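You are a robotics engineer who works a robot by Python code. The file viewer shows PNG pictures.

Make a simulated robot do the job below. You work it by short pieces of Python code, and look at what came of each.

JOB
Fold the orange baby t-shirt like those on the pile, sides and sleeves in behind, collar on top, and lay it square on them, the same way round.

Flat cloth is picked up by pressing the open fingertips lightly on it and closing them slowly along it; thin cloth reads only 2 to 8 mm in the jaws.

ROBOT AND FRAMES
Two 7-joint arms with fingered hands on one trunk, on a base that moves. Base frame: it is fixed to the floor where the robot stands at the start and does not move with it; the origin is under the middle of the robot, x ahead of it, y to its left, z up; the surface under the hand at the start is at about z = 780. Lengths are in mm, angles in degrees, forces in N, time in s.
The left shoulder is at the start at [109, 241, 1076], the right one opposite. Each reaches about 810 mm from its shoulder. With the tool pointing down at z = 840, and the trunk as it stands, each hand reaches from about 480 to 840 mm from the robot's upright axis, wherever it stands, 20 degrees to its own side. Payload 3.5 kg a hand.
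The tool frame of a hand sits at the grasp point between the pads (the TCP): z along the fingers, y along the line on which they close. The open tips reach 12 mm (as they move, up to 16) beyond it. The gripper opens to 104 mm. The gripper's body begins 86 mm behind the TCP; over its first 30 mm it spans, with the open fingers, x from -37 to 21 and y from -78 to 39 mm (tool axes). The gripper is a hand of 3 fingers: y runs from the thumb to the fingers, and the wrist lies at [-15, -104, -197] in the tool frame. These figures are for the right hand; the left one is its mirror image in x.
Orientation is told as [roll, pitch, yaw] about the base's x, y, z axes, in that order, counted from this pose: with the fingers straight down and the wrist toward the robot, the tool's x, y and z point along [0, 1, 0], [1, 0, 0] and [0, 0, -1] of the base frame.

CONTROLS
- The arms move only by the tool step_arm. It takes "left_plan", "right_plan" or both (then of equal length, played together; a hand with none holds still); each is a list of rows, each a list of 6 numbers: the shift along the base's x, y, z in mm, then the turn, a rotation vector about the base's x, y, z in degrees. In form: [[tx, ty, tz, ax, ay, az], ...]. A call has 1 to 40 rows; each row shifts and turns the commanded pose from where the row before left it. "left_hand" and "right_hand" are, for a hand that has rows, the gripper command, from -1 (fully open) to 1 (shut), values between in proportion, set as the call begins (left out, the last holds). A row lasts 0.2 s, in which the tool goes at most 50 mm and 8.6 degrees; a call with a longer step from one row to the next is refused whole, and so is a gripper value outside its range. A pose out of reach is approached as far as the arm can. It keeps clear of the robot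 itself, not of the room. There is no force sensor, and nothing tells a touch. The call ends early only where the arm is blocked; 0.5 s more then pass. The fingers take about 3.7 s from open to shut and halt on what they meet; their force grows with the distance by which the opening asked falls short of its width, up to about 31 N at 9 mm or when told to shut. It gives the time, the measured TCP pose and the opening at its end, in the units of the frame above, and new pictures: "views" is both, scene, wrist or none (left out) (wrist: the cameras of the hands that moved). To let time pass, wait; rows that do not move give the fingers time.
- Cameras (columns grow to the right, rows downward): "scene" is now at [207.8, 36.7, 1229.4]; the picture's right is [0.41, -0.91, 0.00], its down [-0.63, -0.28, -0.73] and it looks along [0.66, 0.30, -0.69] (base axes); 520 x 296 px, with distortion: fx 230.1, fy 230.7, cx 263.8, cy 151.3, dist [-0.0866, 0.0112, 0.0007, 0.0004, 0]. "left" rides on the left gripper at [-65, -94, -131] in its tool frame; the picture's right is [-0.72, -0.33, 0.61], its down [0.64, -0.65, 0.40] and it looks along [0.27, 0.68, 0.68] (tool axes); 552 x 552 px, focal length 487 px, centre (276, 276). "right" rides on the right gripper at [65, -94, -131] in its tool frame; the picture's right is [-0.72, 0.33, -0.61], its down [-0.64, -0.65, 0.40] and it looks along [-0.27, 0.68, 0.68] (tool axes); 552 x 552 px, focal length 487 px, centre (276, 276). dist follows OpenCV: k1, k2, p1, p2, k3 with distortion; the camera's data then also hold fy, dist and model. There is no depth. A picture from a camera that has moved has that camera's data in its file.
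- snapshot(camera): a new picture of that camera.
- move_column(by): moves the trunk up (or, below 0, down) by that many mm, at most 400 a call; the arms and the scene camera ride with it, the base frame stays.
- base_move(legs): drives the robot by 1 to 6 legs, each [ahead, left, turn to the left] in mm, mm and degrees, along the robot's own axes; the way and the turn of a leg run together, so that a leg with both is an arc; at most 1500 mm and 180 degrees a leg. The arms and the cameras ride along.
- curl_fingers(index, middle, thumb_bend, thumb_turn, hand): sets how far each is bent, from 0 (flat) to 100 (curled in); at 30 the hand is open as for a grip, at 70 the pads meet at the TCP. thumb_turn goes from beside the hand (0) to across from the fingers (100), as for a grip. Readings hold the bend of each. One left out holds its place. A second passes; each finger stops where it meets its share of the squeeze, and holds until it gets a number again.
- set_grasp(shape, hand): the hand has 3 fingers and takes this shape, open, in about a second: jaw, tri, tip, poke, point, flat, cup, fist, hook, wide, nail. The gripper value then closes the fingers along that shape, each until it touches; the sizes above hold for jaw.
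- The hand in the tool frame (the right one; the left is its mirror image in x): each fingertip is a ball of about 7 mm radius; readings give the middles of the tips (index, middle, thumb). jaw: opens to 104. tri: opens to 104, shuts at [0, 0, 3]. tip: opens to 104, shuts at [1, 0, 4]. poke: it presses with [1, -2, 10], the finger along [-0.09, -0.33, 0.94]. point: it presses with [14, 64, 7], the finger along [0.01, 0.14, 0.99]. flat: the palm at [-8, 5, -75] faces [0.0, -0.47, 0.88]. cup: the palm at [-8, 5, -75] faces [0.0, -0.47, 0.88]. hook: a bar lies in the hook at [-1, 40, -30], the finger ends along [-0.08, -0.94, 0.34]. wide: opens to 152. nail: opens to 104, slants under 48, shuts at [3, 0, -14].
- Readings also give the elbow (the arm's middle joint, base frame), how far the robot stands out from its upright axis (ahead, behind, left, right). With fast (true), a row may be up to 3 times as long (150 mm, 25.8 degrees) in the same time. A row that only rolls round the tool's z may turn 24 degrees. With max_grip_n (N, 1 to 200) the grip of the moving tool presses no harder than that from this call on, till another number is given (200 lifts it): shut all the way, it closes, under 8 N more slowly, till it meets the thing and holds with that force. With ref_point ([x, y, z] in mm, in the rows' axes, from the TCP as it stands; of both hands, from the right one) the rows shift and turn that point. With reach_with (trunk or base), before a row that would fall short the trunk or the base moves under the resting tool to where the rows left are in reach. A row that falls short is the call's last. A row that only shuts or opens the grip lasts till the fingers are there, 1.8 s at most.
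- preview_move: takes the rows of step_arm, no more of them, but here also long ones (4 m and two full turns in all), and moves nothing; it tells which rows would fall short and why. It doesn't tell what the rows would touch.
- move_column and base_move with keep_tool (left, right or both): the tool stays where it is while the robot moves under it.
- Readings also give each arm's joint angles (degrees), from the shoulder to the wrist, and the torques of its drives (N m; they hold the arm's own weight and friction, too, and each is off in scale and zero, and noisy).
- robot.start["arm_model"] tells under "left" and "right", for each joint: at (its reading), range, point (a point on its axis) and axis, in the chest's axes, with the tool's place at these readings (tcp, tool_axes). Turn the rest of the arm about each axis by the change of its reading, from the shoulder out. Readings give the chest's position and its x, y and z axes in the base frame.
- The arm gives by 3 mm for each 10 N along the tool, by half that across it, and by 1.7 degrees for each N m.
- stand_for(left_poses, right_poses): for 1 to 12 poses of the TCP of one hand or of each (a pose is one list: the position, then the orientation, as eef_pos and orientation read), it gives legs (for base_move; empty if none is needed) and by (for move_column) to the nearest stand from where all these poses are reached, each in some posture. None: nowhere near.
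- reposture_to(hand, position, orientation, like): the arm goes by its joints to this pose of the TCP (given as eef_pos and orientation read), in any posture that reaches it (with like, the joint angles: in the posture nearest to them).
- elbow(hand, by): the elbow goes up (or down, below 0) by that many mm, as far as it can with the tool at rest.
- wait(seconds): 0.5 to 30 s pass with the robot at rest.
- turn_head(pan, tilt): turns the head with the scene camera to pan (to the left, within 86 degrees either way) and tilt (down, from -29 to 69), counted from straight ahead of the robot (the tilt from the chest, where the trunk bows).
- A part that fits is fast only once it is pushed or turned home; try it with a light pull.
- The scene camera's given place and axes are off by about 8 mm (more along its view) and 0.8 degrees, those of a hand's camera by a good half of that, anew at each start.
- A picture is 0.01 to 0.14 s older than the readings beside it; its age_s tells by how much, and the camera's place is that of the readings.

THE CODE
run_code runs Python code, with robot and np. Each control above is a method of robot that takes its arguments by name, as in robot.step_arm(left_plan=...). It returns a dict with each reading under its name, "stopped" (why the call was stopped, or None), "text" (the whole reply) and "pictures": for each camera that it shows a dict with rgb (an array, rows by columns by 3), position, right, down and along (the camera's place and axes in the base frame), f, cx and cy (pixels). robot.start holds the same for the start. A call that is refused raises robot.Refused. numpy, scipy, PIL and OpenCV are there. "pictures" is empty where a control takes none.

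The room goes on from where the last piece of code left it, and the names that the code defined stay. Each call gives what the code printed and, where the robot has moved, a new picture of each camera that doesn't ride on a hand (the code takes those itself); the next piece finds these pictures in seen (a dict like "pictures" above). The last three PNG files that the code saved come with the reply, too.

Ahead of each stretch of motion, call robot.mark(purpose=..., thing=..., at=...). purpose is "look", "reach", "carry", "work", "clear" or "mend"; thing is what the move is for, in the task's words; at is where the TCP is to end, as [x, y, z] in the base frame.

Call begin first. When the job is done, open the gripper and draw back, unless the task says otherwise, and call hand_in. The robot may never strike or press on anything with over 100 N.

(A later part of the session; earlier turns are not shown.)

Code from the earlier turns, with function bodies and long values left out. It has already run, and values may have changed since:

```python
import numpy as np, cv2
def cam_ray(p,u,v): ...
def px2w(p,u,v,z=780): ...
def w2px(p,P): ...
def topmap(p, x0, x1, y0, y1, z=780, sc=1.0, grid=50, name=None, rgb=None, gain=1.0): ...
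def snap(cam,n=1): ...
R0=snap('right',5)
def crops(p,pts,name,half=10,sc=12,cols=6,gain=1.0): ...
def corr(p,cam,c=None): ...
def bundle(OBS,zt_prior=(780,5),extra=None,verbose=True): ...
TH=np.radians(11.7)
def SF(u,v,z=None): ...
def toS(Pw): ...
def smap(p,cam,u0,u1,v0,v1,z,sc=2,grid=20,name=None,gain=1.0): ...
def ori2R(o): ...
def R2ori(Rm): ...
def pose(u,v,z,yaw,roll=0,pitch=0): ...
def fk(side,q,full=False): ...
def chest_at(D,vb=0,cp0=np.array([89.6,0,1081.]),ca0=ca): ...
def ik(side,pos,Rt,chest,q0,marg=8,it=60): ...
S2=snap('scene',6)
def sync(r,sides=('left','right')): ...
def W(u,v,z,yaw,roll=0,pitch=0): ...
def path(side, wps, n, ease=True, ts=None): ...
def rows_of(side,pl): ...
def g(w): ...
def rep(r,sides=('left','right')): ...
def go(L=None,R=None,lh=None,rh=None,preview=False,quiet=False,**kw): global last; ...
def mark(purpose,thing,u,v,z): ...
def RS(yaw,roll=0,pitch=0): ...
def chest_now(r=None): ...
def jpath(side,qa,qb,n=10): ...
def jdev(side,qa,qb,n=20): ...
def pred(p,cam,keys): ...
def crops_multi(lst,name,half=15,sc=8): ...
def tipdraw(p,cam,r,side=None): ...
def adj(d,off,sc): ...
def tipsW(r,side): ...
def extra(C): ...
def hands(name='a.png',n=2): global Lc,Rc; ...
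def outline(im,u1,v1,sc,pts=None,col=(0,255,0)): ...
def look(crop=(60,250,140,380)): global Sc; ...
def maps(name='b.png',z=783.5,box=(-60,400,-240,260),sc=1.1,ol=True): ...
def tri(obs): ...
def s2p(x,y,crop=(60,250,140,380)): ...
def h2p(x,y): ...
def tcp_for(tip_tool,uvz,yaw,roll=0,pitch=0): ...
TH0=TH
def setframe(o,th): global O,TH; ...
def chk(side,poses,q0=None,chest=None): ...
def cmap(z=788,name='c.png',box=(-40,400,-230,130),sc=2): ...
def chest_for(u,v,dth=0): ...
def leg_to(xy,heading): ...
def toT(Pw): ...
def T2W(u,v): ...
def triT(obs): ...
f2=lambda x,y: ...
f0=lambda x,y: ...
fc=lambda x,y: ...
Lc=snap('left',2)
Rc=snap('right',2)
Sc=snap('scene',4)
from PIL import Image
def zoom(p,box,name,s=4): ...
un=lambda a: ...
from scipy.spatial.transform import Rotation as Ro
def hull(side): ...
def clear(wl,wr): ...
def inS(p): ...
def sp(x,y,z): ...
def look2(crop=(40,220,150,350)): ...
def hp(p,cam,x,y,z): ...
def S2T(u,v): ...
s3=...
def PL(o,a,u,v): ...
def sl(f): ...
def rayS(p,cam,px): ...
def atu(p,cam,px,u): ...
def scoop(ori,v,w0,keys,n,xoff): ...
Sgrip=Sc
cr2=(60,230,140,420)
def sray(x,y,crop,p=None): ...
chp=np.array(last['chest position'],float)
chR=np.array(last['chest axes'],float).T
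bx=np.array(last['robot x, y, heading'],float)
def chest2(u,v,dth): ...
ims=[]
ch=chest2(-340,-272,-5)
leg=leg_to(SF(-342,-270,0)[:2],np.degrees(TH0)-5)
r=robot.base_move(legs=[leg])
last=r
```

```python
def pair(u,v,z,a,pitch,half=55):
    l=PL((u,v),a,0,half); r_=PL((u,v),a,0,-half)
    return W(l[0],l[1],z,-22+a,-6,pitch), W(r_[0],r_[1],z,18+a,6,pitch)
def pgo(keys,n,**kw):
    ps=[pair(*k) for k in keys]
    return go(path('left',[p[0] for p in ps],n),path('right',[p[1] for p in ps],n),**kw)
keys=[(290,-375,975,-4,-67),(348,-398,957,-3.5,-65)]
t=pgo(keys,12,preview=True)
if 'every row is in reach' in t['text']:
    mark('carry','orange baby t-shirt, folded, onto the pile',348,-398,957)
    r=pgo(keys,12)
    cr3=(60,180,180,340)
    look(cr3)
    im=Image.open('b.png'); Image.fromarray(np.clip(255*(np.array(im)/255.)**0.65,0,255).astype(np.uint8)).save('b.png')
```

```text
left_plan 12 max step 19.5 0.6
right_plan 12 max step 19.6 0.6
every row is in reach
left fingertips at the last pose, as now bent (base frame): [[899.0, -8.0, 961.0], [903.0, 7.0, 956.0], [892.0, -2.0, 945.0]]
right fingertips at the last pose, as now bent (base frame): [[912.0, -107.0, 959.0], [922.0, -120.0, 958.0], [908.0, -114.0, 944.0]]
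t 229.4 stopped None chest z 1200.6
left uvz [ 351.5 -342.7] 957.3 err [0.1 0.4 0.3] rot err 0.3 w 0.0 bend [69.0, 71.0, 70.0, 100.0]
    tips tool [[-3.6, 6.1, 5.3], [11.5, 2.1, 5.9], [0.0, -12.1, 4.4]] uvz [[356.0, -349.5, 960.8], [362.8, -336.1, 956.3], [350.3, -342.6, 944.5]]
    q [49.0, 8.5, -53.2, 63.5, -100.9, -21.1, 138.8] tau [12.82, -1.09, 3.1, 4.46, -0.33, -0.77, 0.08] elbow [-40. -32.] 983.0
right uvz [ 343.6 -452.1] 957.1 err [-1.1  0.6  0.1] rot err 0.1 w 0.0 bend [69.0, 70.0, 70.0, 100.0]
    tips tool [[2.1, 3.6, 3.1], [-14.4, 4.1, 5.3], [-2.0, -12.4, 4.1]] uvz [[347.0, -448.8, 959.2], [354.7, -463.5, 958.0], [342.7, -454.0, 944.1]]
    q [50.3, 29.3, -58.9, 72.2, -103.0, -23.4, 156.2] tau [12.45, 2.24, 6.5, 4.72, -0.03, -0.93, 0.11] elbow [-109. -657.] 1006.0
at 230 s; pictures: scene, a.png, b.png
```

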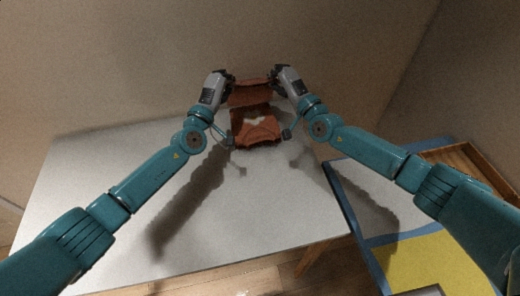

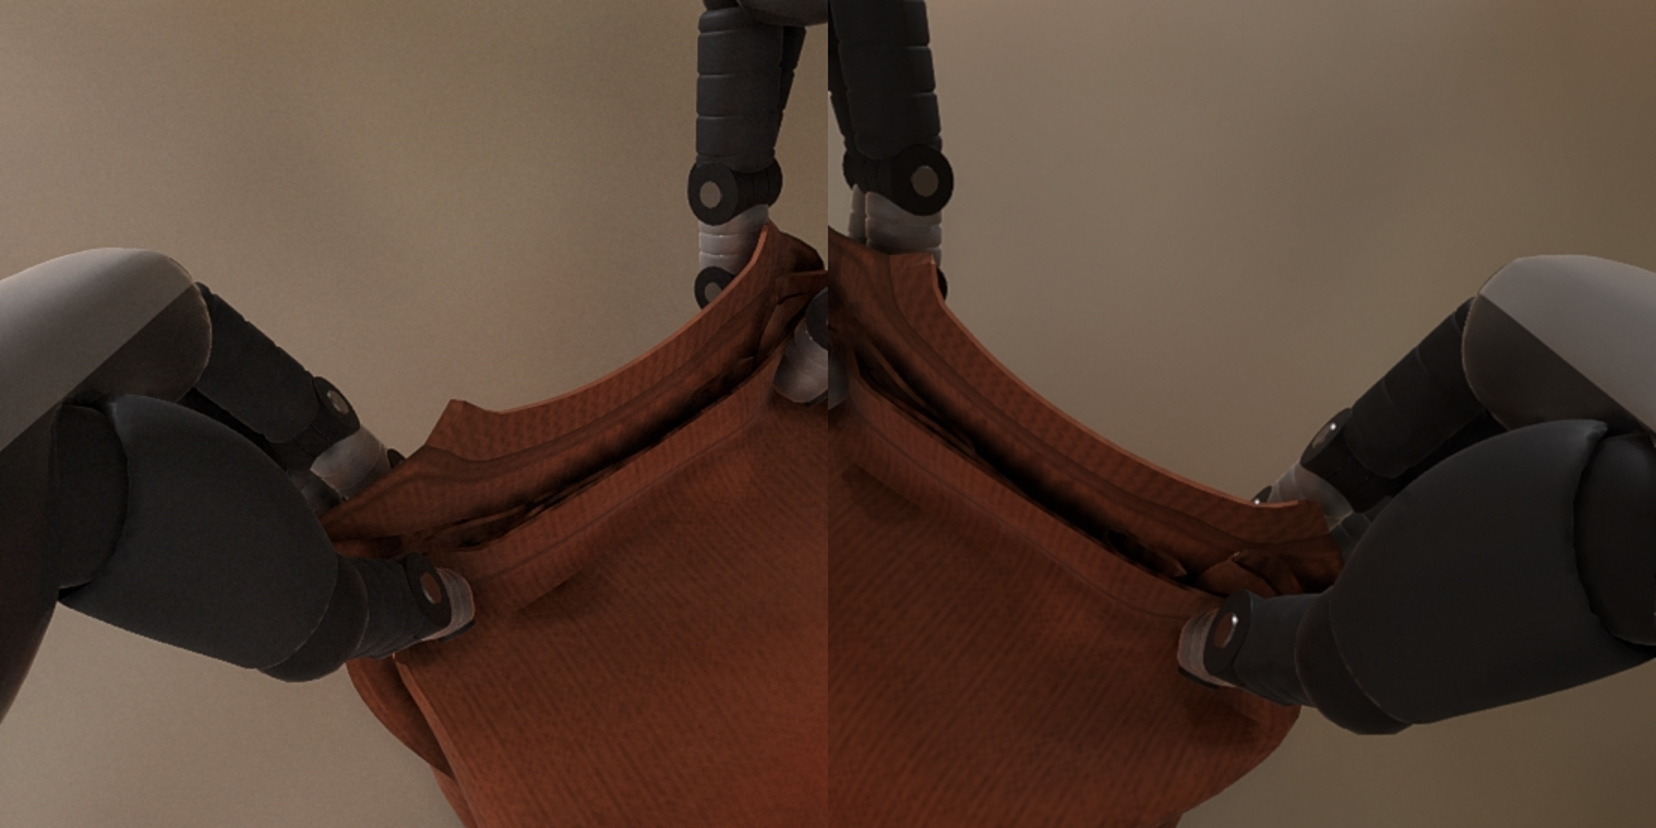

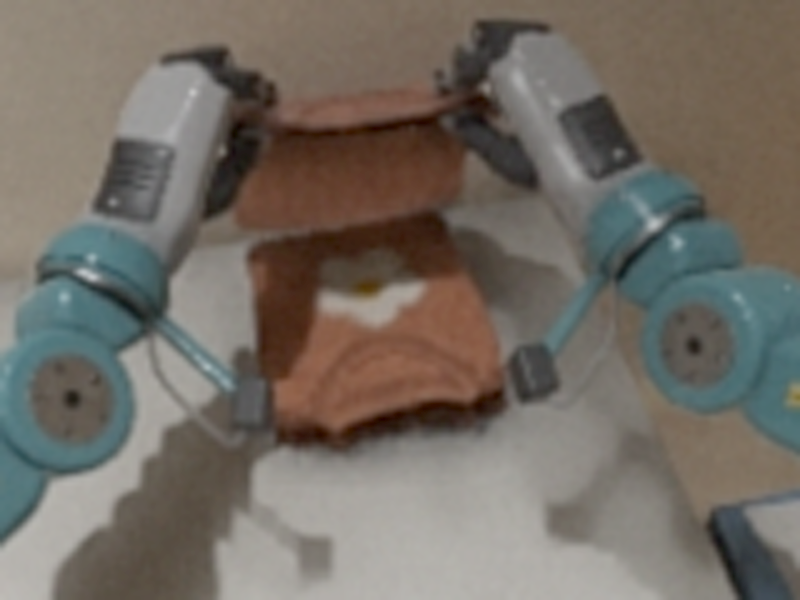

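```python
for nm,x,y in [('bottom L',237,222),('bottom mid',350,227),('bottom R',458,203)]:
    o,d=sray(x,y,cr3); print(nm,[np.round(o+d*(z-o[2])/d[2]).tolist() for z in (865,850,835,820)])
for nm,x,y in [('flower',368,288),('far L',250,245),('far R',440,212),('tipL',327,430),('tipR',478,400)]:
    o,d=sray(x,y,cr3); print(nm,np.round(o+d*(818-o[2])/d[2]))
im=smap(Sc,'scene',200,480,-520,-270,818,3,name='c.png',gain=1.6)
```

```text
bottom L [[370.0, -321.0, 865.0], [388.0, -322.0, 850.0], [405.0, -322.0, 835.0], [423.0, -323.0, 820.0]]
bottom mid [[349.0, -390.0, 865.0], [366.0, -392.0, 850.0], [383.0, -395.0, 835.0], [400.0, -398.0, 820.0]]
bottom R [[356.0, -461.0, 865.0], [373.0, -466.0, 850.0], [391.0, -471.0, 835.0], [408.0, -476.0, 820.0]]
flower [ 341. -398.  818.]
far L [ 400. -329.  818.]
far R [ 404. -462.  818.]
tipL [ 230. -351.  818.]
tipR [ 232. -443.  818.]
at 230 s; pictures: c.png
```

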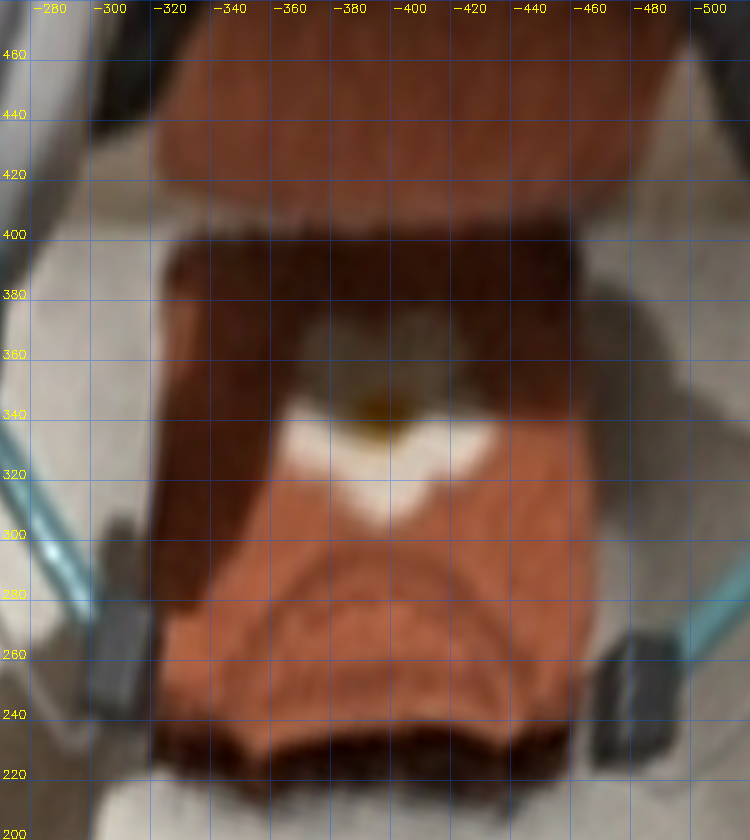

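```python
mark('carry','orange baby t-shirt, folded, onto the pile',290,-397,880)
r=pgo([(349,-398.5,941,-3.5,-62),(325,-398.5,919,-4,-59),(302,-398,897,-4.5,-59),(288,-397.5,878,-5,-59)],13)
look(cr3)
im=smap(Sc,'scene',200,480,-520,-270,830,3,name='c.png',gain=1.6)
```

```text
t 232.9 stopped None chest z 1200.6
left uvz [ 292.8 -341.7] 877.5 err [-0.2  1.  -0.5] rot err 0.1 w 0.0 bend [69.0, 71.0, 70.0, 100.0]
    tips tool [[-4.0, 5.6, 4.4], [11.5, 2.1, 5.9], [0.0, -12.1, 4.4]] uvz [[296.4, -348.5, 880.3], [304.1, -335.3, 875.7], [290.4, -341.0, 864.9]]
    q [38.7, 10.7, -53.9, 69.3, -99.1, -21.2, 133.3] tau [11.61, -2.03, 2.58, 4.45, -0.43, -0.76, 0.1] elbow [-81. -17.] 949.0
right uvz [ 281.8 -451.4] 877.8 err [-1.5  0.6 -0.2] rot err 0.3 w 0.0 bend [69.0, 70.0, 70.0, 100.0]
    tips tool [[2.1, 3.6, 3.1], [-14.4, 4.1, 5.3], [-2.0, -12.4, 4.1]] uvz [[285.5, -448.0, 879.4], [292.7, -463.0, 877.9], [279.5, -453.5, 865.0]]
    q [37.6, 31.8, -56.2, 79.6, -98.0, -24.6, 145.5] tau [10.34, 2.41, 5.47, 4.62, -0.09, -0.79, 0.01] elbow [-158. -665.] 973.0
at 233 s; pictures: scene, a.png, b.png, c.png
```

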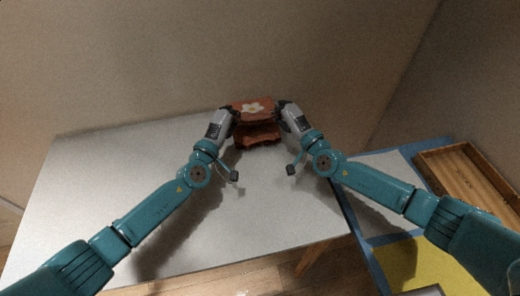

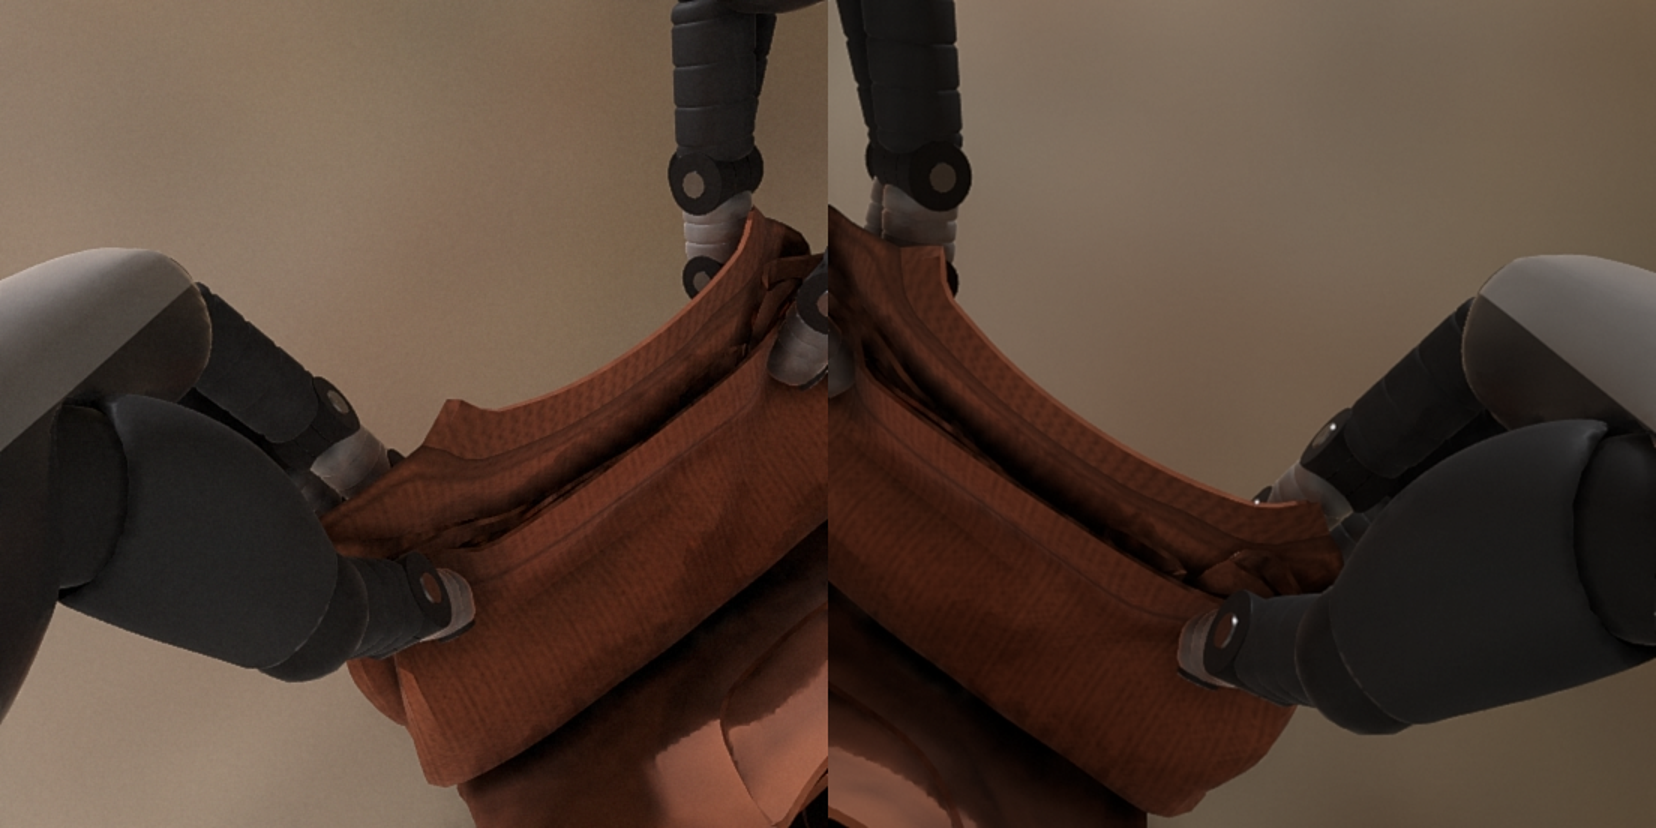

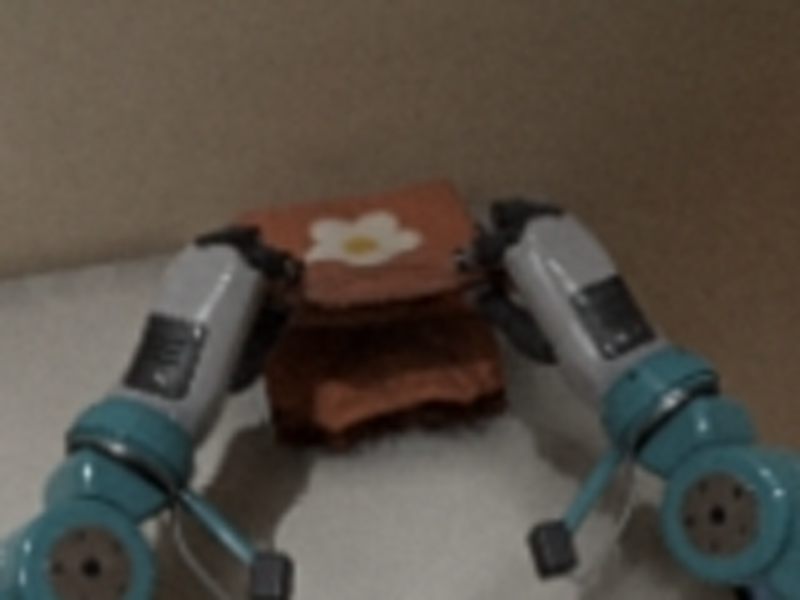

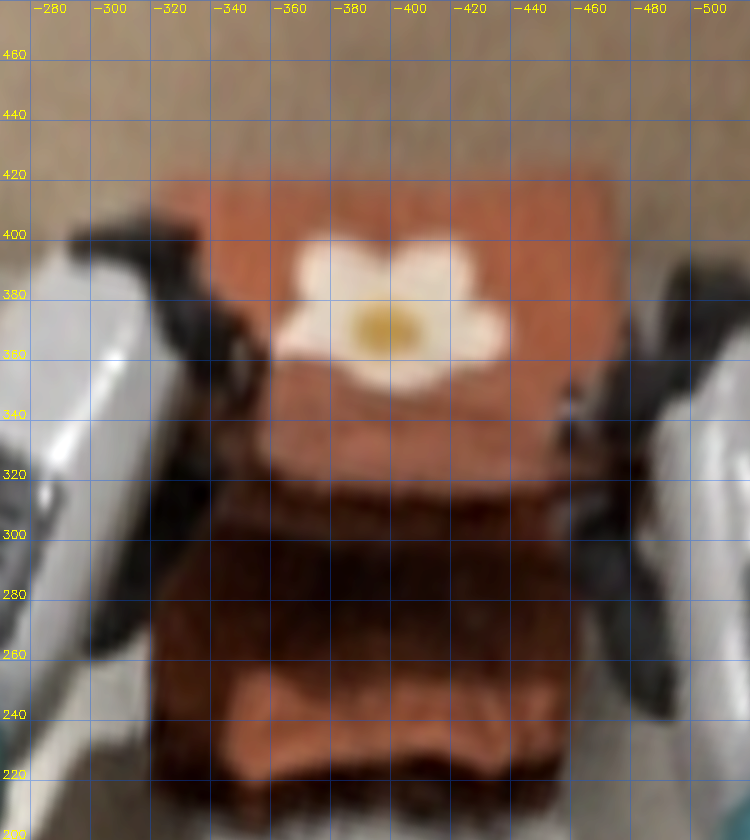

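```python
for nm,p_,cam,x,y in [('pk L',Lc,'left',430,783),('pile L',Lc,'left',458,790),('pile L2',Lc,'left',477,825),('pk R',Rc,'right',1190,812),('pile R',Rc,'right',1146,824)]:
    print(nm,[atu(p_,cam,h2p(x,y),u) for u in (370,385,400)])
for nm,x,y in [('far L',242,213),('far R',452,180),('far mid',350,197),('flower',358,245)]:
    o,d=sray(x,y,cr3); print(nm,[np.round(o+d*(z-o[2])/d[2]).tolist() for z in (835,845,855)])
a=np.hstack([Lc['rgb'][380:,200:],Rc['rgb'][380:,:352]]); Image.fromarray(np.clip(255*(a/255.)**0.55,0,255).astype(np.uint8)).resize((1760,430),Image.BICUBIC).save('c.png')
```

```text
pk L [array([ 370. , -319.1,  820.2]), array([ 385. , -319.5,  817.5]), array([ 400. , -319.9,  814.7])]
pile L [array([ 370. , -325.3,  813.4]), array([ 385. , -326. ,  810.3]), array([ 400. , -326.8,  807.1])]
pile L2 [array([ 370. , -324.4,  802. ]), array([ 385. , -325.1,  798.1]), array([ 400. , -325.8,  794.3])]
pk R [array([ 370. , -487.5,  814.2]), array([ 385. , -490.5,  810.8]), array([ 400. , -493.5,  807.3])]
pile R [array([ 370. , -477.6,  803.8]), array([ 385. , -480.1,  799.7]), array([ 400. , -482.5,  795.7])]
far L [[414.0, -327.0, 835.0], [402.0, -326.0, 845.0], [390.0, -326.0, 855.0]]
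far R [[415.0, -473.0, 835.0], [403.0, -470.0, 845.0], [391.0, -466.0, 855.0]]
far mid [[413.0, -401.0, 835.0], [401.0, -399.0, 845.0], [389.0, -397.0, 855.0]]
flower [[365.0, -397.0, 835.0], [354.0, -395.0, 845.0], [342.0, -393.0, 855.0]]
at 233 s; pictures: c.png
```

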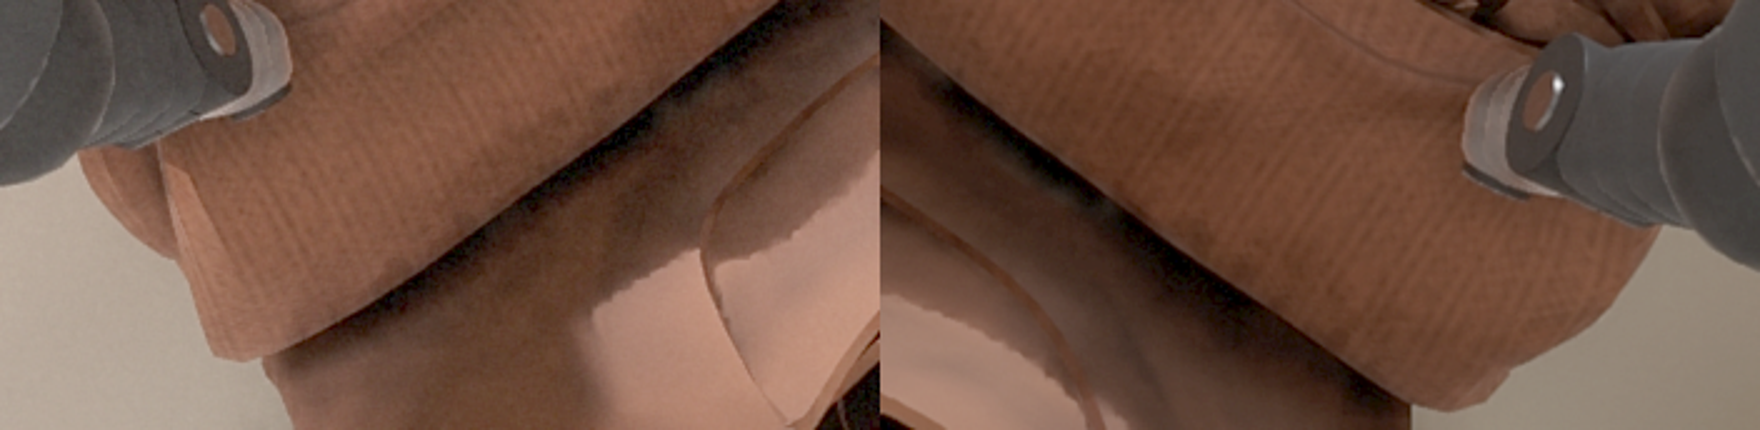

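```python
mark('carry','orange baby t-shirt, folded, onto the pile',273,-393,843)
r=pgo([(279,-395,860,-5,-60),(274,-393,843,-5,-60)],7)
look(cr3)
im=smap(Sc,'scene',200,480,-520,-270,840,3,name='c.png',gain=1.6)
```

```text
t 234.8 stopped None chest z 1200.7
left uvz [ 278.8 -337.5] 842.6 err [-0.1  0.7 -0.4] rot err 0.4 w 0.0 bend [69.0, 71.0, 70.0, 100.0]
    tips tool [[-4.0, 5.6, 4.4], [11.5, 2.1, 5.9], [0.0, -12.1, 4.4]] uvz [[282.4, -344.3, 845.5], [290.2, -331.1, 841.0], [276.7, -336.8, 829.9]]
    q [39.3, 11.3, -61.5, 63.3, -106.7, -29.8, 145.2] tau [9.99, -0.51, 2.73, 3.96, -0.21, -0.48, 0.03] elbow [-81. -15.] 950.0
right uvz [ 267.9 -446.9] 843.2 err [-1.4  0.7  0.2] rot err 0.4 w 0.0 bend [70.0, 70.0, 70.0, 100.0]
    tips tool [[2.1, 3.6, 3.1], [-14.4, 4.1, 5.3], [-2.0, -12.4, 4.1]] uvz [[271.6, -443.5, 844.9], [278.8, -458.4, 843.3], [265.8, -449.0, 830.3]]
    q [37.1, 30.5, -61.4, 74.2, -105.1, -31.6, 153.6] tau [8.57, 2.21, 4.45, 4.69, 0.08, -0.62, -0.02] elbow [-160. -658.] 968.0
at 235 s; pictures: scene, a.png, b.png, c.png
```

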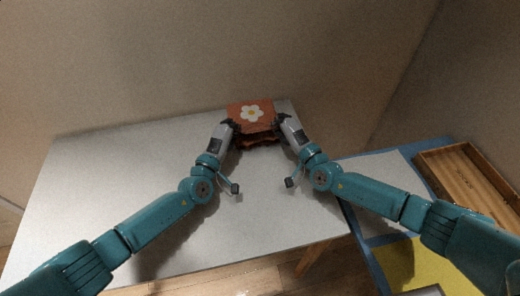

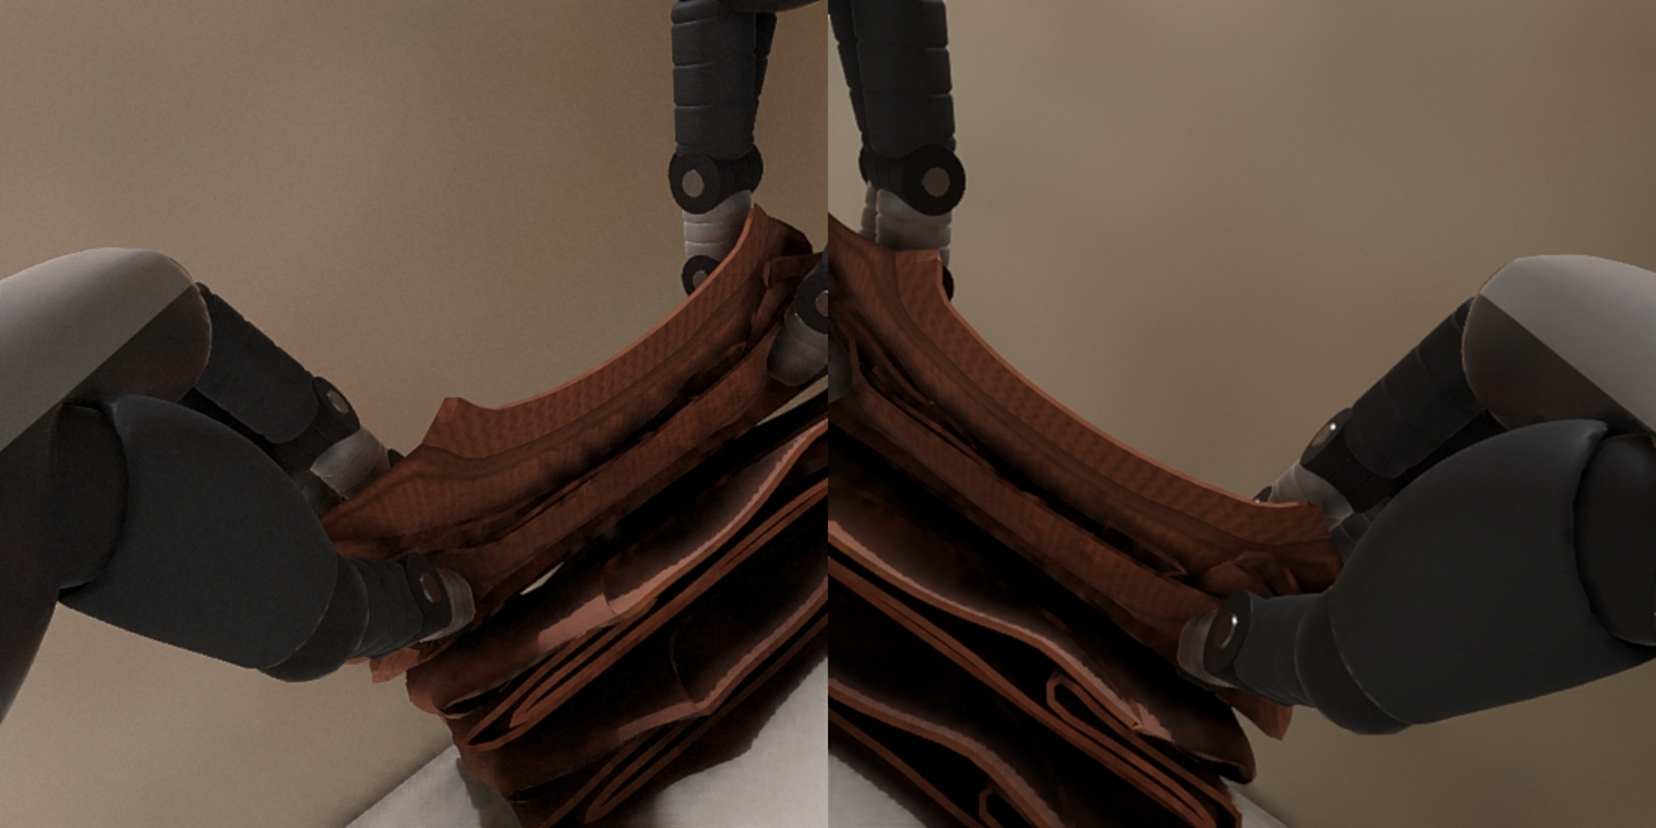

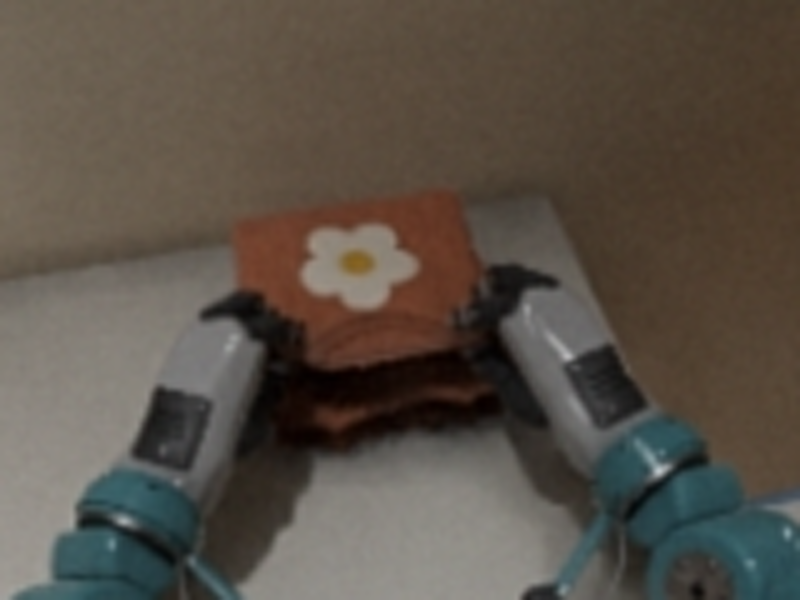

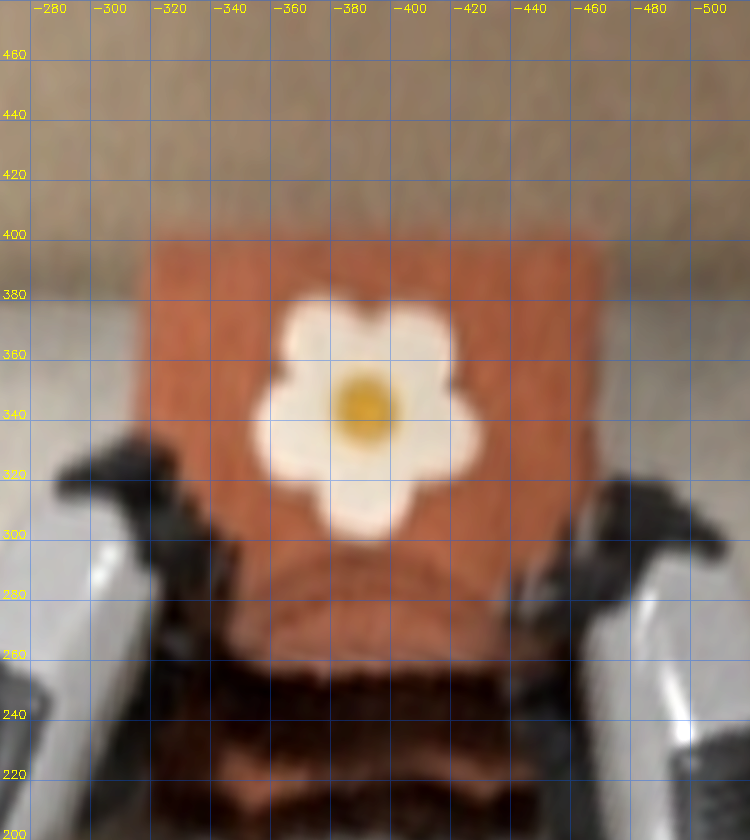

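```python
oL2=(-27,-6,-60); oR2=(13,6,-60)
mark('clear','orange baby t-shirt, on the pile',205,-393,870)
r=go(path('left',[W(283,-340,851,*oL2)],7),path('right',[W(274,-447,851,*oR2)],7),lh=g(32),rh=g(32),quiet=True)
print(r['left_grip_width'],r['right_grip_width'],r['left_fingertips'],r['right_fingertips'])
Lp=path('left',[W(262,-320,851,*oL2),W(238,-299,852,*oL2),W(215,-288,862,-27,-6,-56)],11)
Rp=path('right',[W(253,-467,851,*oR2),W(229,-488,852,*oR2),W(205,-497,862,13,6,-56)],11)
r=go(Lp,Rp)
look(cr3)
im=smap(Sc,'scene',200,480,-520,-270,838,3,name='c.png',gain=1.6)
```

```text
32.7 33.4 [[-6.6, 23.5, 4.0], [10.9, 22.8, 3.9], [-0.1, -25.0, 2.8]] [[5.5, 24.0, 4.0], [-10.6, 23.2, 3.2], [-0.7, -25.3, 2.7]]
t 240.0 stopped None chest z 1201.1
left uvz [ 214.8 -287. ] 861.0 err [-0.4  1.  -1. ] rot err 0.2 w 31.5 bend [57.0, 58.0, 58.0, 100.0]
    tips tool [[-6.6, 23.5, 4.0], [10.9, 22.8, 3.9], [0.1, -24.4, 3.1]] uvz [[225.7, -300.3, 878.7], [234.5, -285.3, 877.1], [204.8, -282.2, 839.0]]
    q [21.5, 20.8, -46.4, 92.1, -85.7, -18.0, 113.5] tau [7.93, 0.78, 2.43, 5.39, -0.49, -0.42, 0.12] elbow [-156.   44.] 922.0
right uvz [ 203.8 -495.6] 861.5 err [-1.4  1.2 -0.5] rot err 0.3 w 33.4 bend [58.0, 58.0, 58.0, 100.0]
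    tips tool [[5.5, 24.0, 4.0], [-10.6, 23.2, 3.2], [-0.5, -23.6, 3.2]] uvz [[218.3, -486.1, 879.5], [222.2, -501.7, 878.4], [193.7, -498.2, 840.1]]
    q [26.9, 45.5, -55.3, 95.0, -92.7, -28.1, 141.8] tau [7.92, 4.4, 5.6, 4.84, -0.21, -0.91, 0.14] elbow [-221. -721.] 988.0
at 240 s; pictures: scene, a.png, b.png, c.png
```

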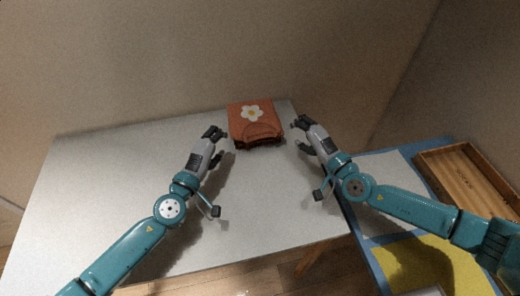

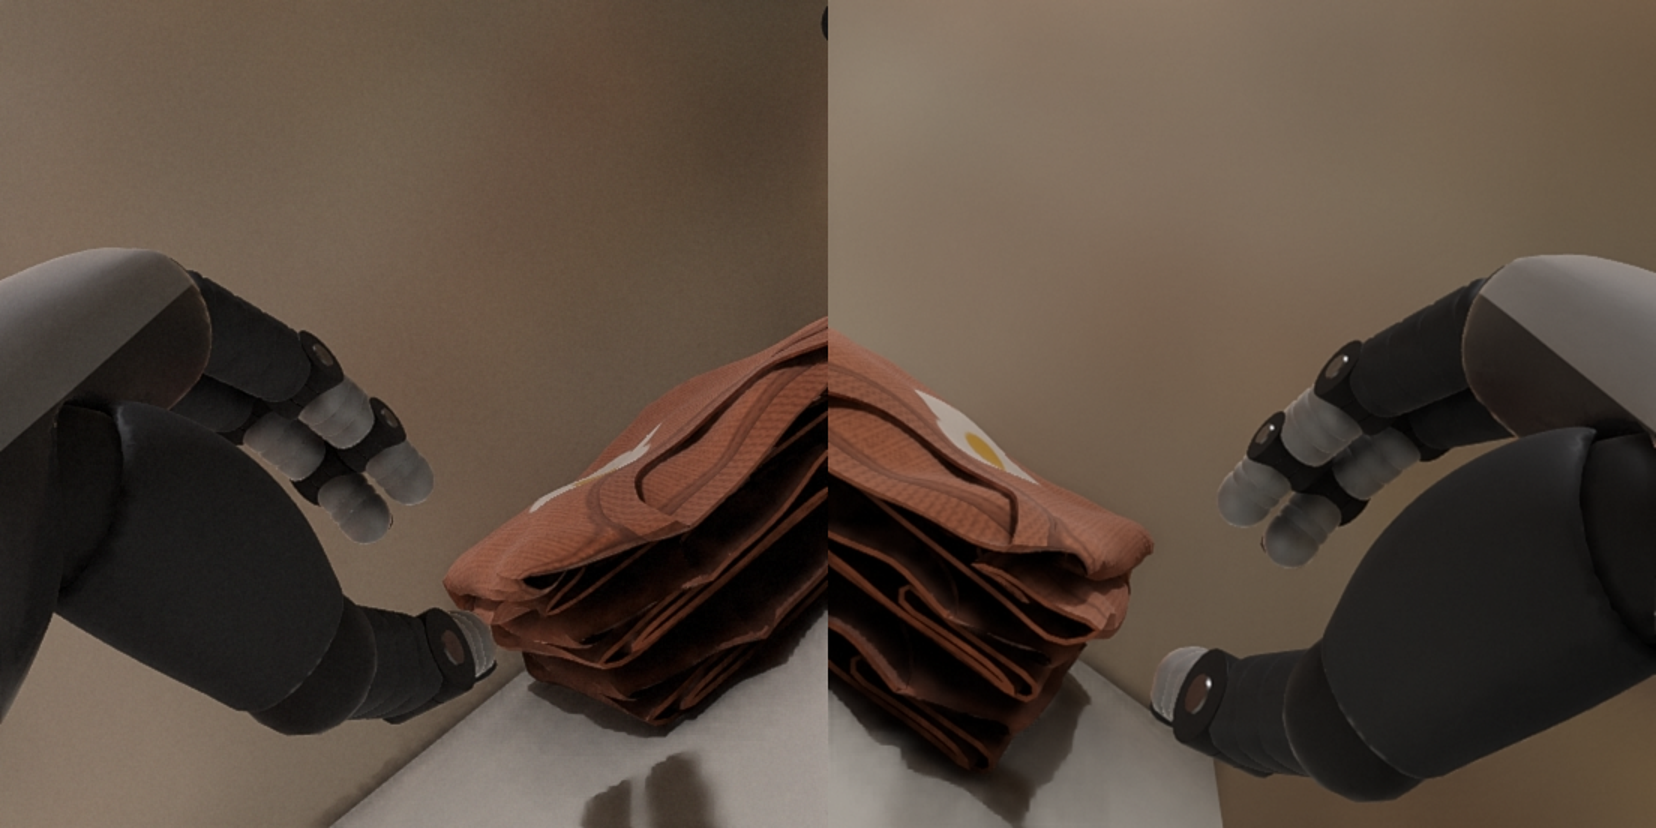

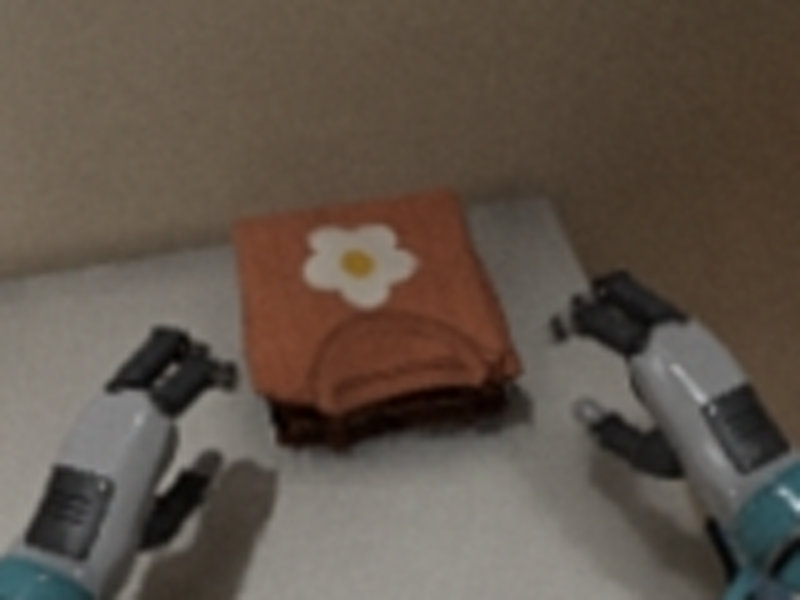

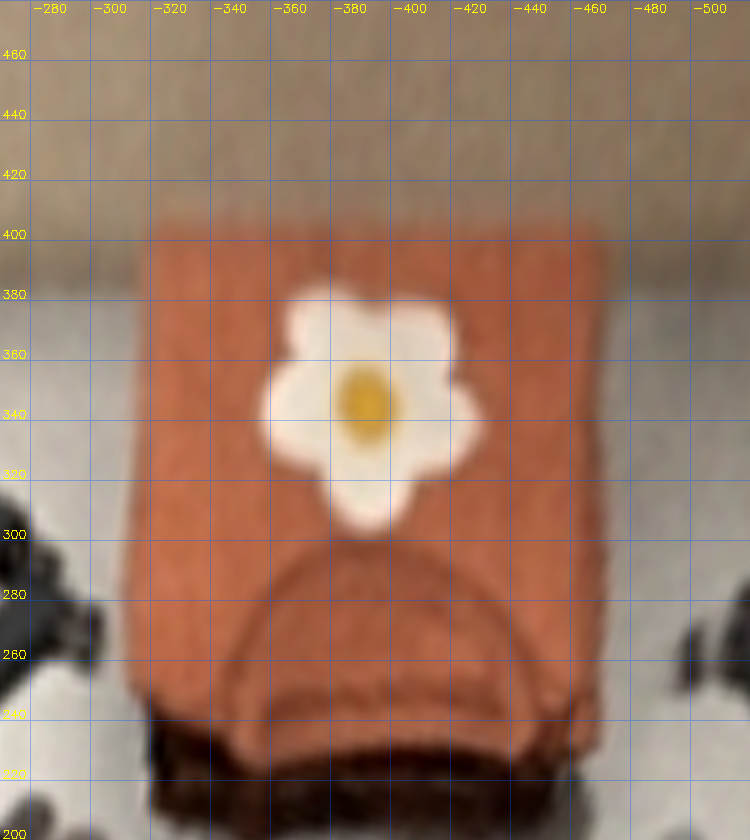

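```python
print('flower',tri([(Rc,'right',h2p(984,449)),(Sc,'scene',s3(357,263,cr3))]))
print('L collar tip',tri([(Lc,'left',h2p(688,526)),(Sc,'scene',s3(330,412,cr3))]))
print('R collar tip',tri([(Rc,'right',h2p(1008,546)),(Sc,'scene',s3(482,383,cr3))]))
print('L far',tri([(Lc,'left',h2p(447,573)),(Sc,'scene',s3(235,221,cr3))]))
print('R far',tri([(Rc,'right',h2p(1146,531)),(Sc,'scene',s3(454,191,cr3))]))
print('L shoulder',tri([(Lc,'left',h2p(515,580)),(Sc,'scene',s3(254,390,cr3))]))
print('R hem',tri([(Rc,'right',h2p(1095,635)),(Sc,'scene',s3(521,373,cr3))]))
a=np.hstack([Lc['rgb'][190:520,270:],Rc['rgb'][190:520,:282]]); Image.fromarray(np.clip(255*(a/255.)**0.55,0,255).astype(np.uint8)).resize((1692,990),Image.BICUBIC).save('c.png')
```

```text
flower (array([ 338. , -391.8,  845.1]), [0.8, 0.8])
L collar tip (array([ 235.3, -357. ,  824.1]), [3.6, 3.6])
R collar tip (array([ 229.5, -444.1,  836.2]), [0.1, 0.1])
L far (array([ 392.1, -323.2,  846.9]), [2.4, 2.4])
R far (array([ 379.2, -464.4,  855.8]), [0.5, 0.5])
L shoulder (array([ 252.2, -313.4,  838.3]), [0.9, 0.9])
R hem (array([ 239.3, -473.5,  828.6]), [2.1, 2.1])
at 240 s; pictures: c.png
```

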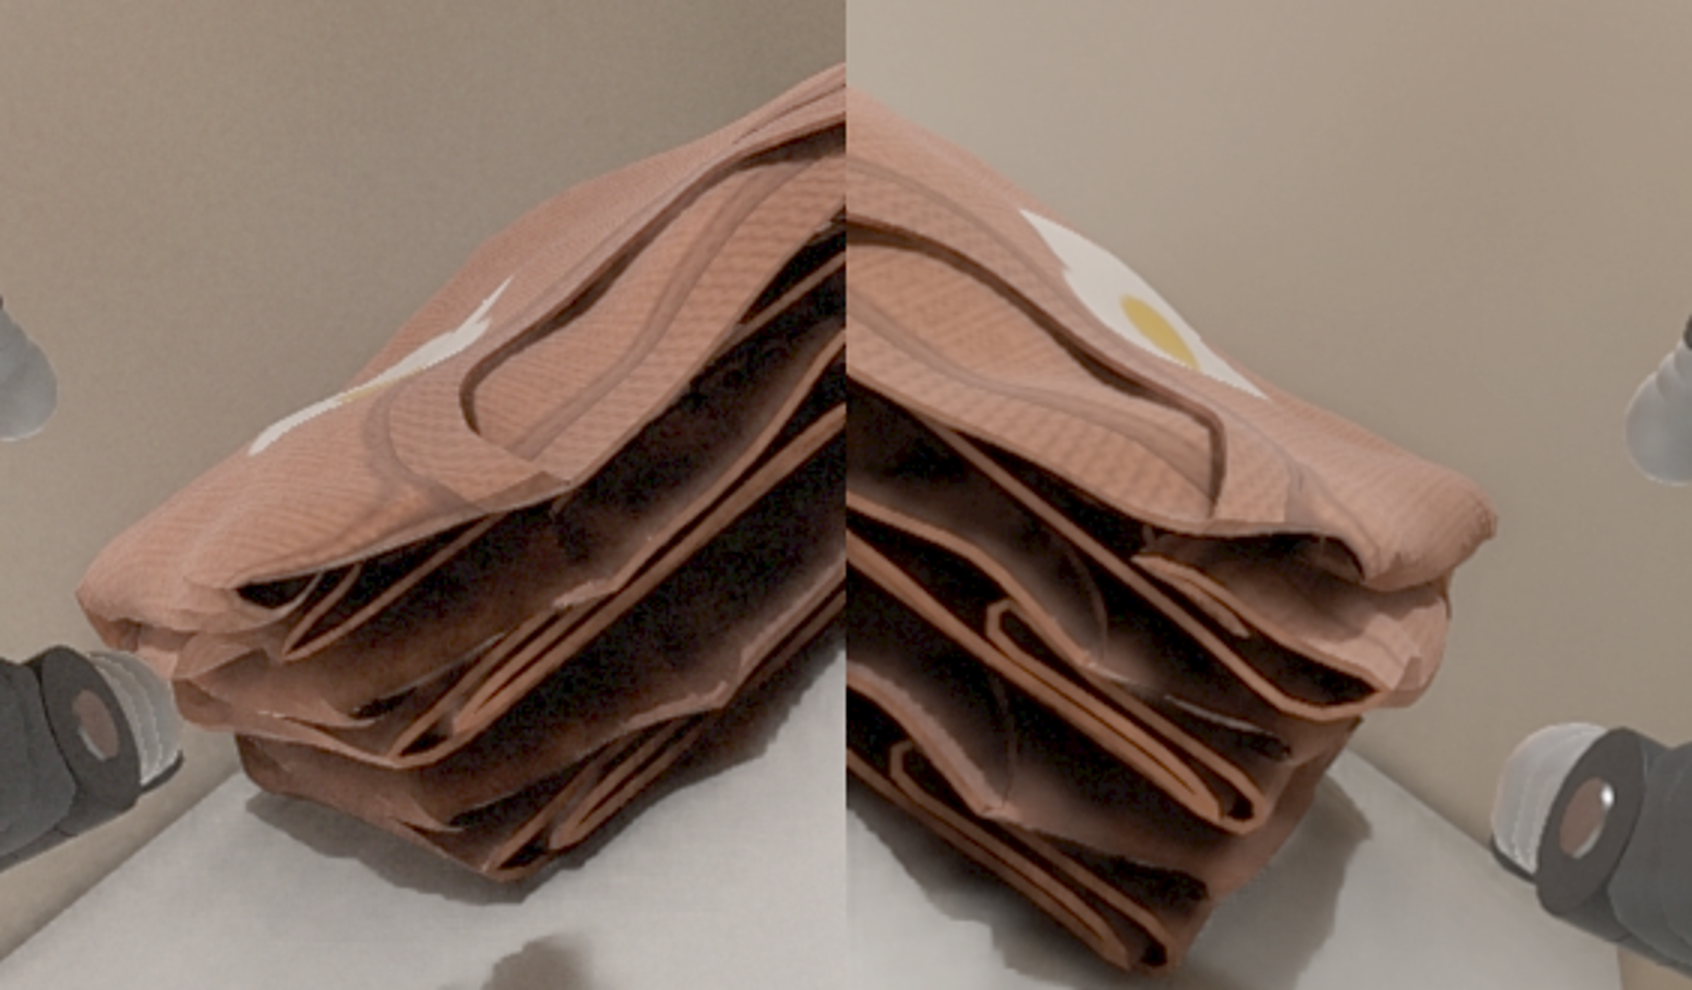

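```python
Lp=path('left',[W(150,-262,945,-27,-6,-42)],9); Rp=path('right',[W(150,-505,945,13,6,-42)],9)
t=go(Lp,Rp,lh=-1,rh=-1,preview=True)
if 'every row is in reach' in t['text']:
    mark('clear','orange baby t-shirt, on the pile',150,-385,945)
    r=go(Lp,Rp,lh=-1,rh=-1)
    look(cr3)
    im=smap(Sc,'scene',200,480,-520,-270,842,3,name='c.png',gain=1.5)
```

```text
left_plan 9 max step 16.5 2.1
right_plan 9 max step 15.2 2.1
every row is in reach
left fingertips at the last pose, as now bent (base frame): [[697.0, 25.0, 957.0], [703.0, 41.0, 956.0], [665.0, 40.0, 926.0]]
right fingertips at the last pose, as now bent (base frame): [[744.0, -188.0, 959.0], [751.0, -203.0, 957.0], [714.0, -209.0, 927.0]]
t 242.2 stopped None chest z 1201.1
left uvz [ 149.1 -260.9] 944.2 err [-1.1  0.9 -0.8] rot err 0.1 w 97.7 bend [30.0, 30.0, 34.0, 97.0]
    tips tool [[-5.8, 58.4, 2.3], [11.3, 58.7, 3.8], [0.0, -59.6, 2.4]] uvz [[186.0, -286.4, 982.1], [195.8, -272.4, 979.9], [111.0, -241.8, 902.5]]
    q [34.0, 39.5, -59.7, 127.0, -20.2, -47.6, 67.6] tau [7.29, 2.7, 4.01, 4.11, -0.75, 0.41, 0.11] elbow [-115.  126.] 982.0
right uvz [ 148.3 -504. ] 944.8 err [-1.9  0.6 -0.2] rot err 0.2 w 98.8 bend [30.0, 30.0, 33.0, 97.0]
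    tips tool [[6.2, 58.3, 2.9], [-10.9, 59.1, 4.5], [0.2, -61.0, 0.8]] uvz [[190.5, -487.4, 982.1], [197.1, -503.2, 980.1], [104.5, -514.0, 903.5]]
    q [37.6, 65.9, -61.3, 126.3, -27.7, -33.8, 94.2] tau [7.13, 5.87, 5.5, 4.38, -0.27, -0.11, 0.03] elbow [-232. -786.] 1079.0
at 245 s; pictures: scene, a.png, b.png, c.png
```

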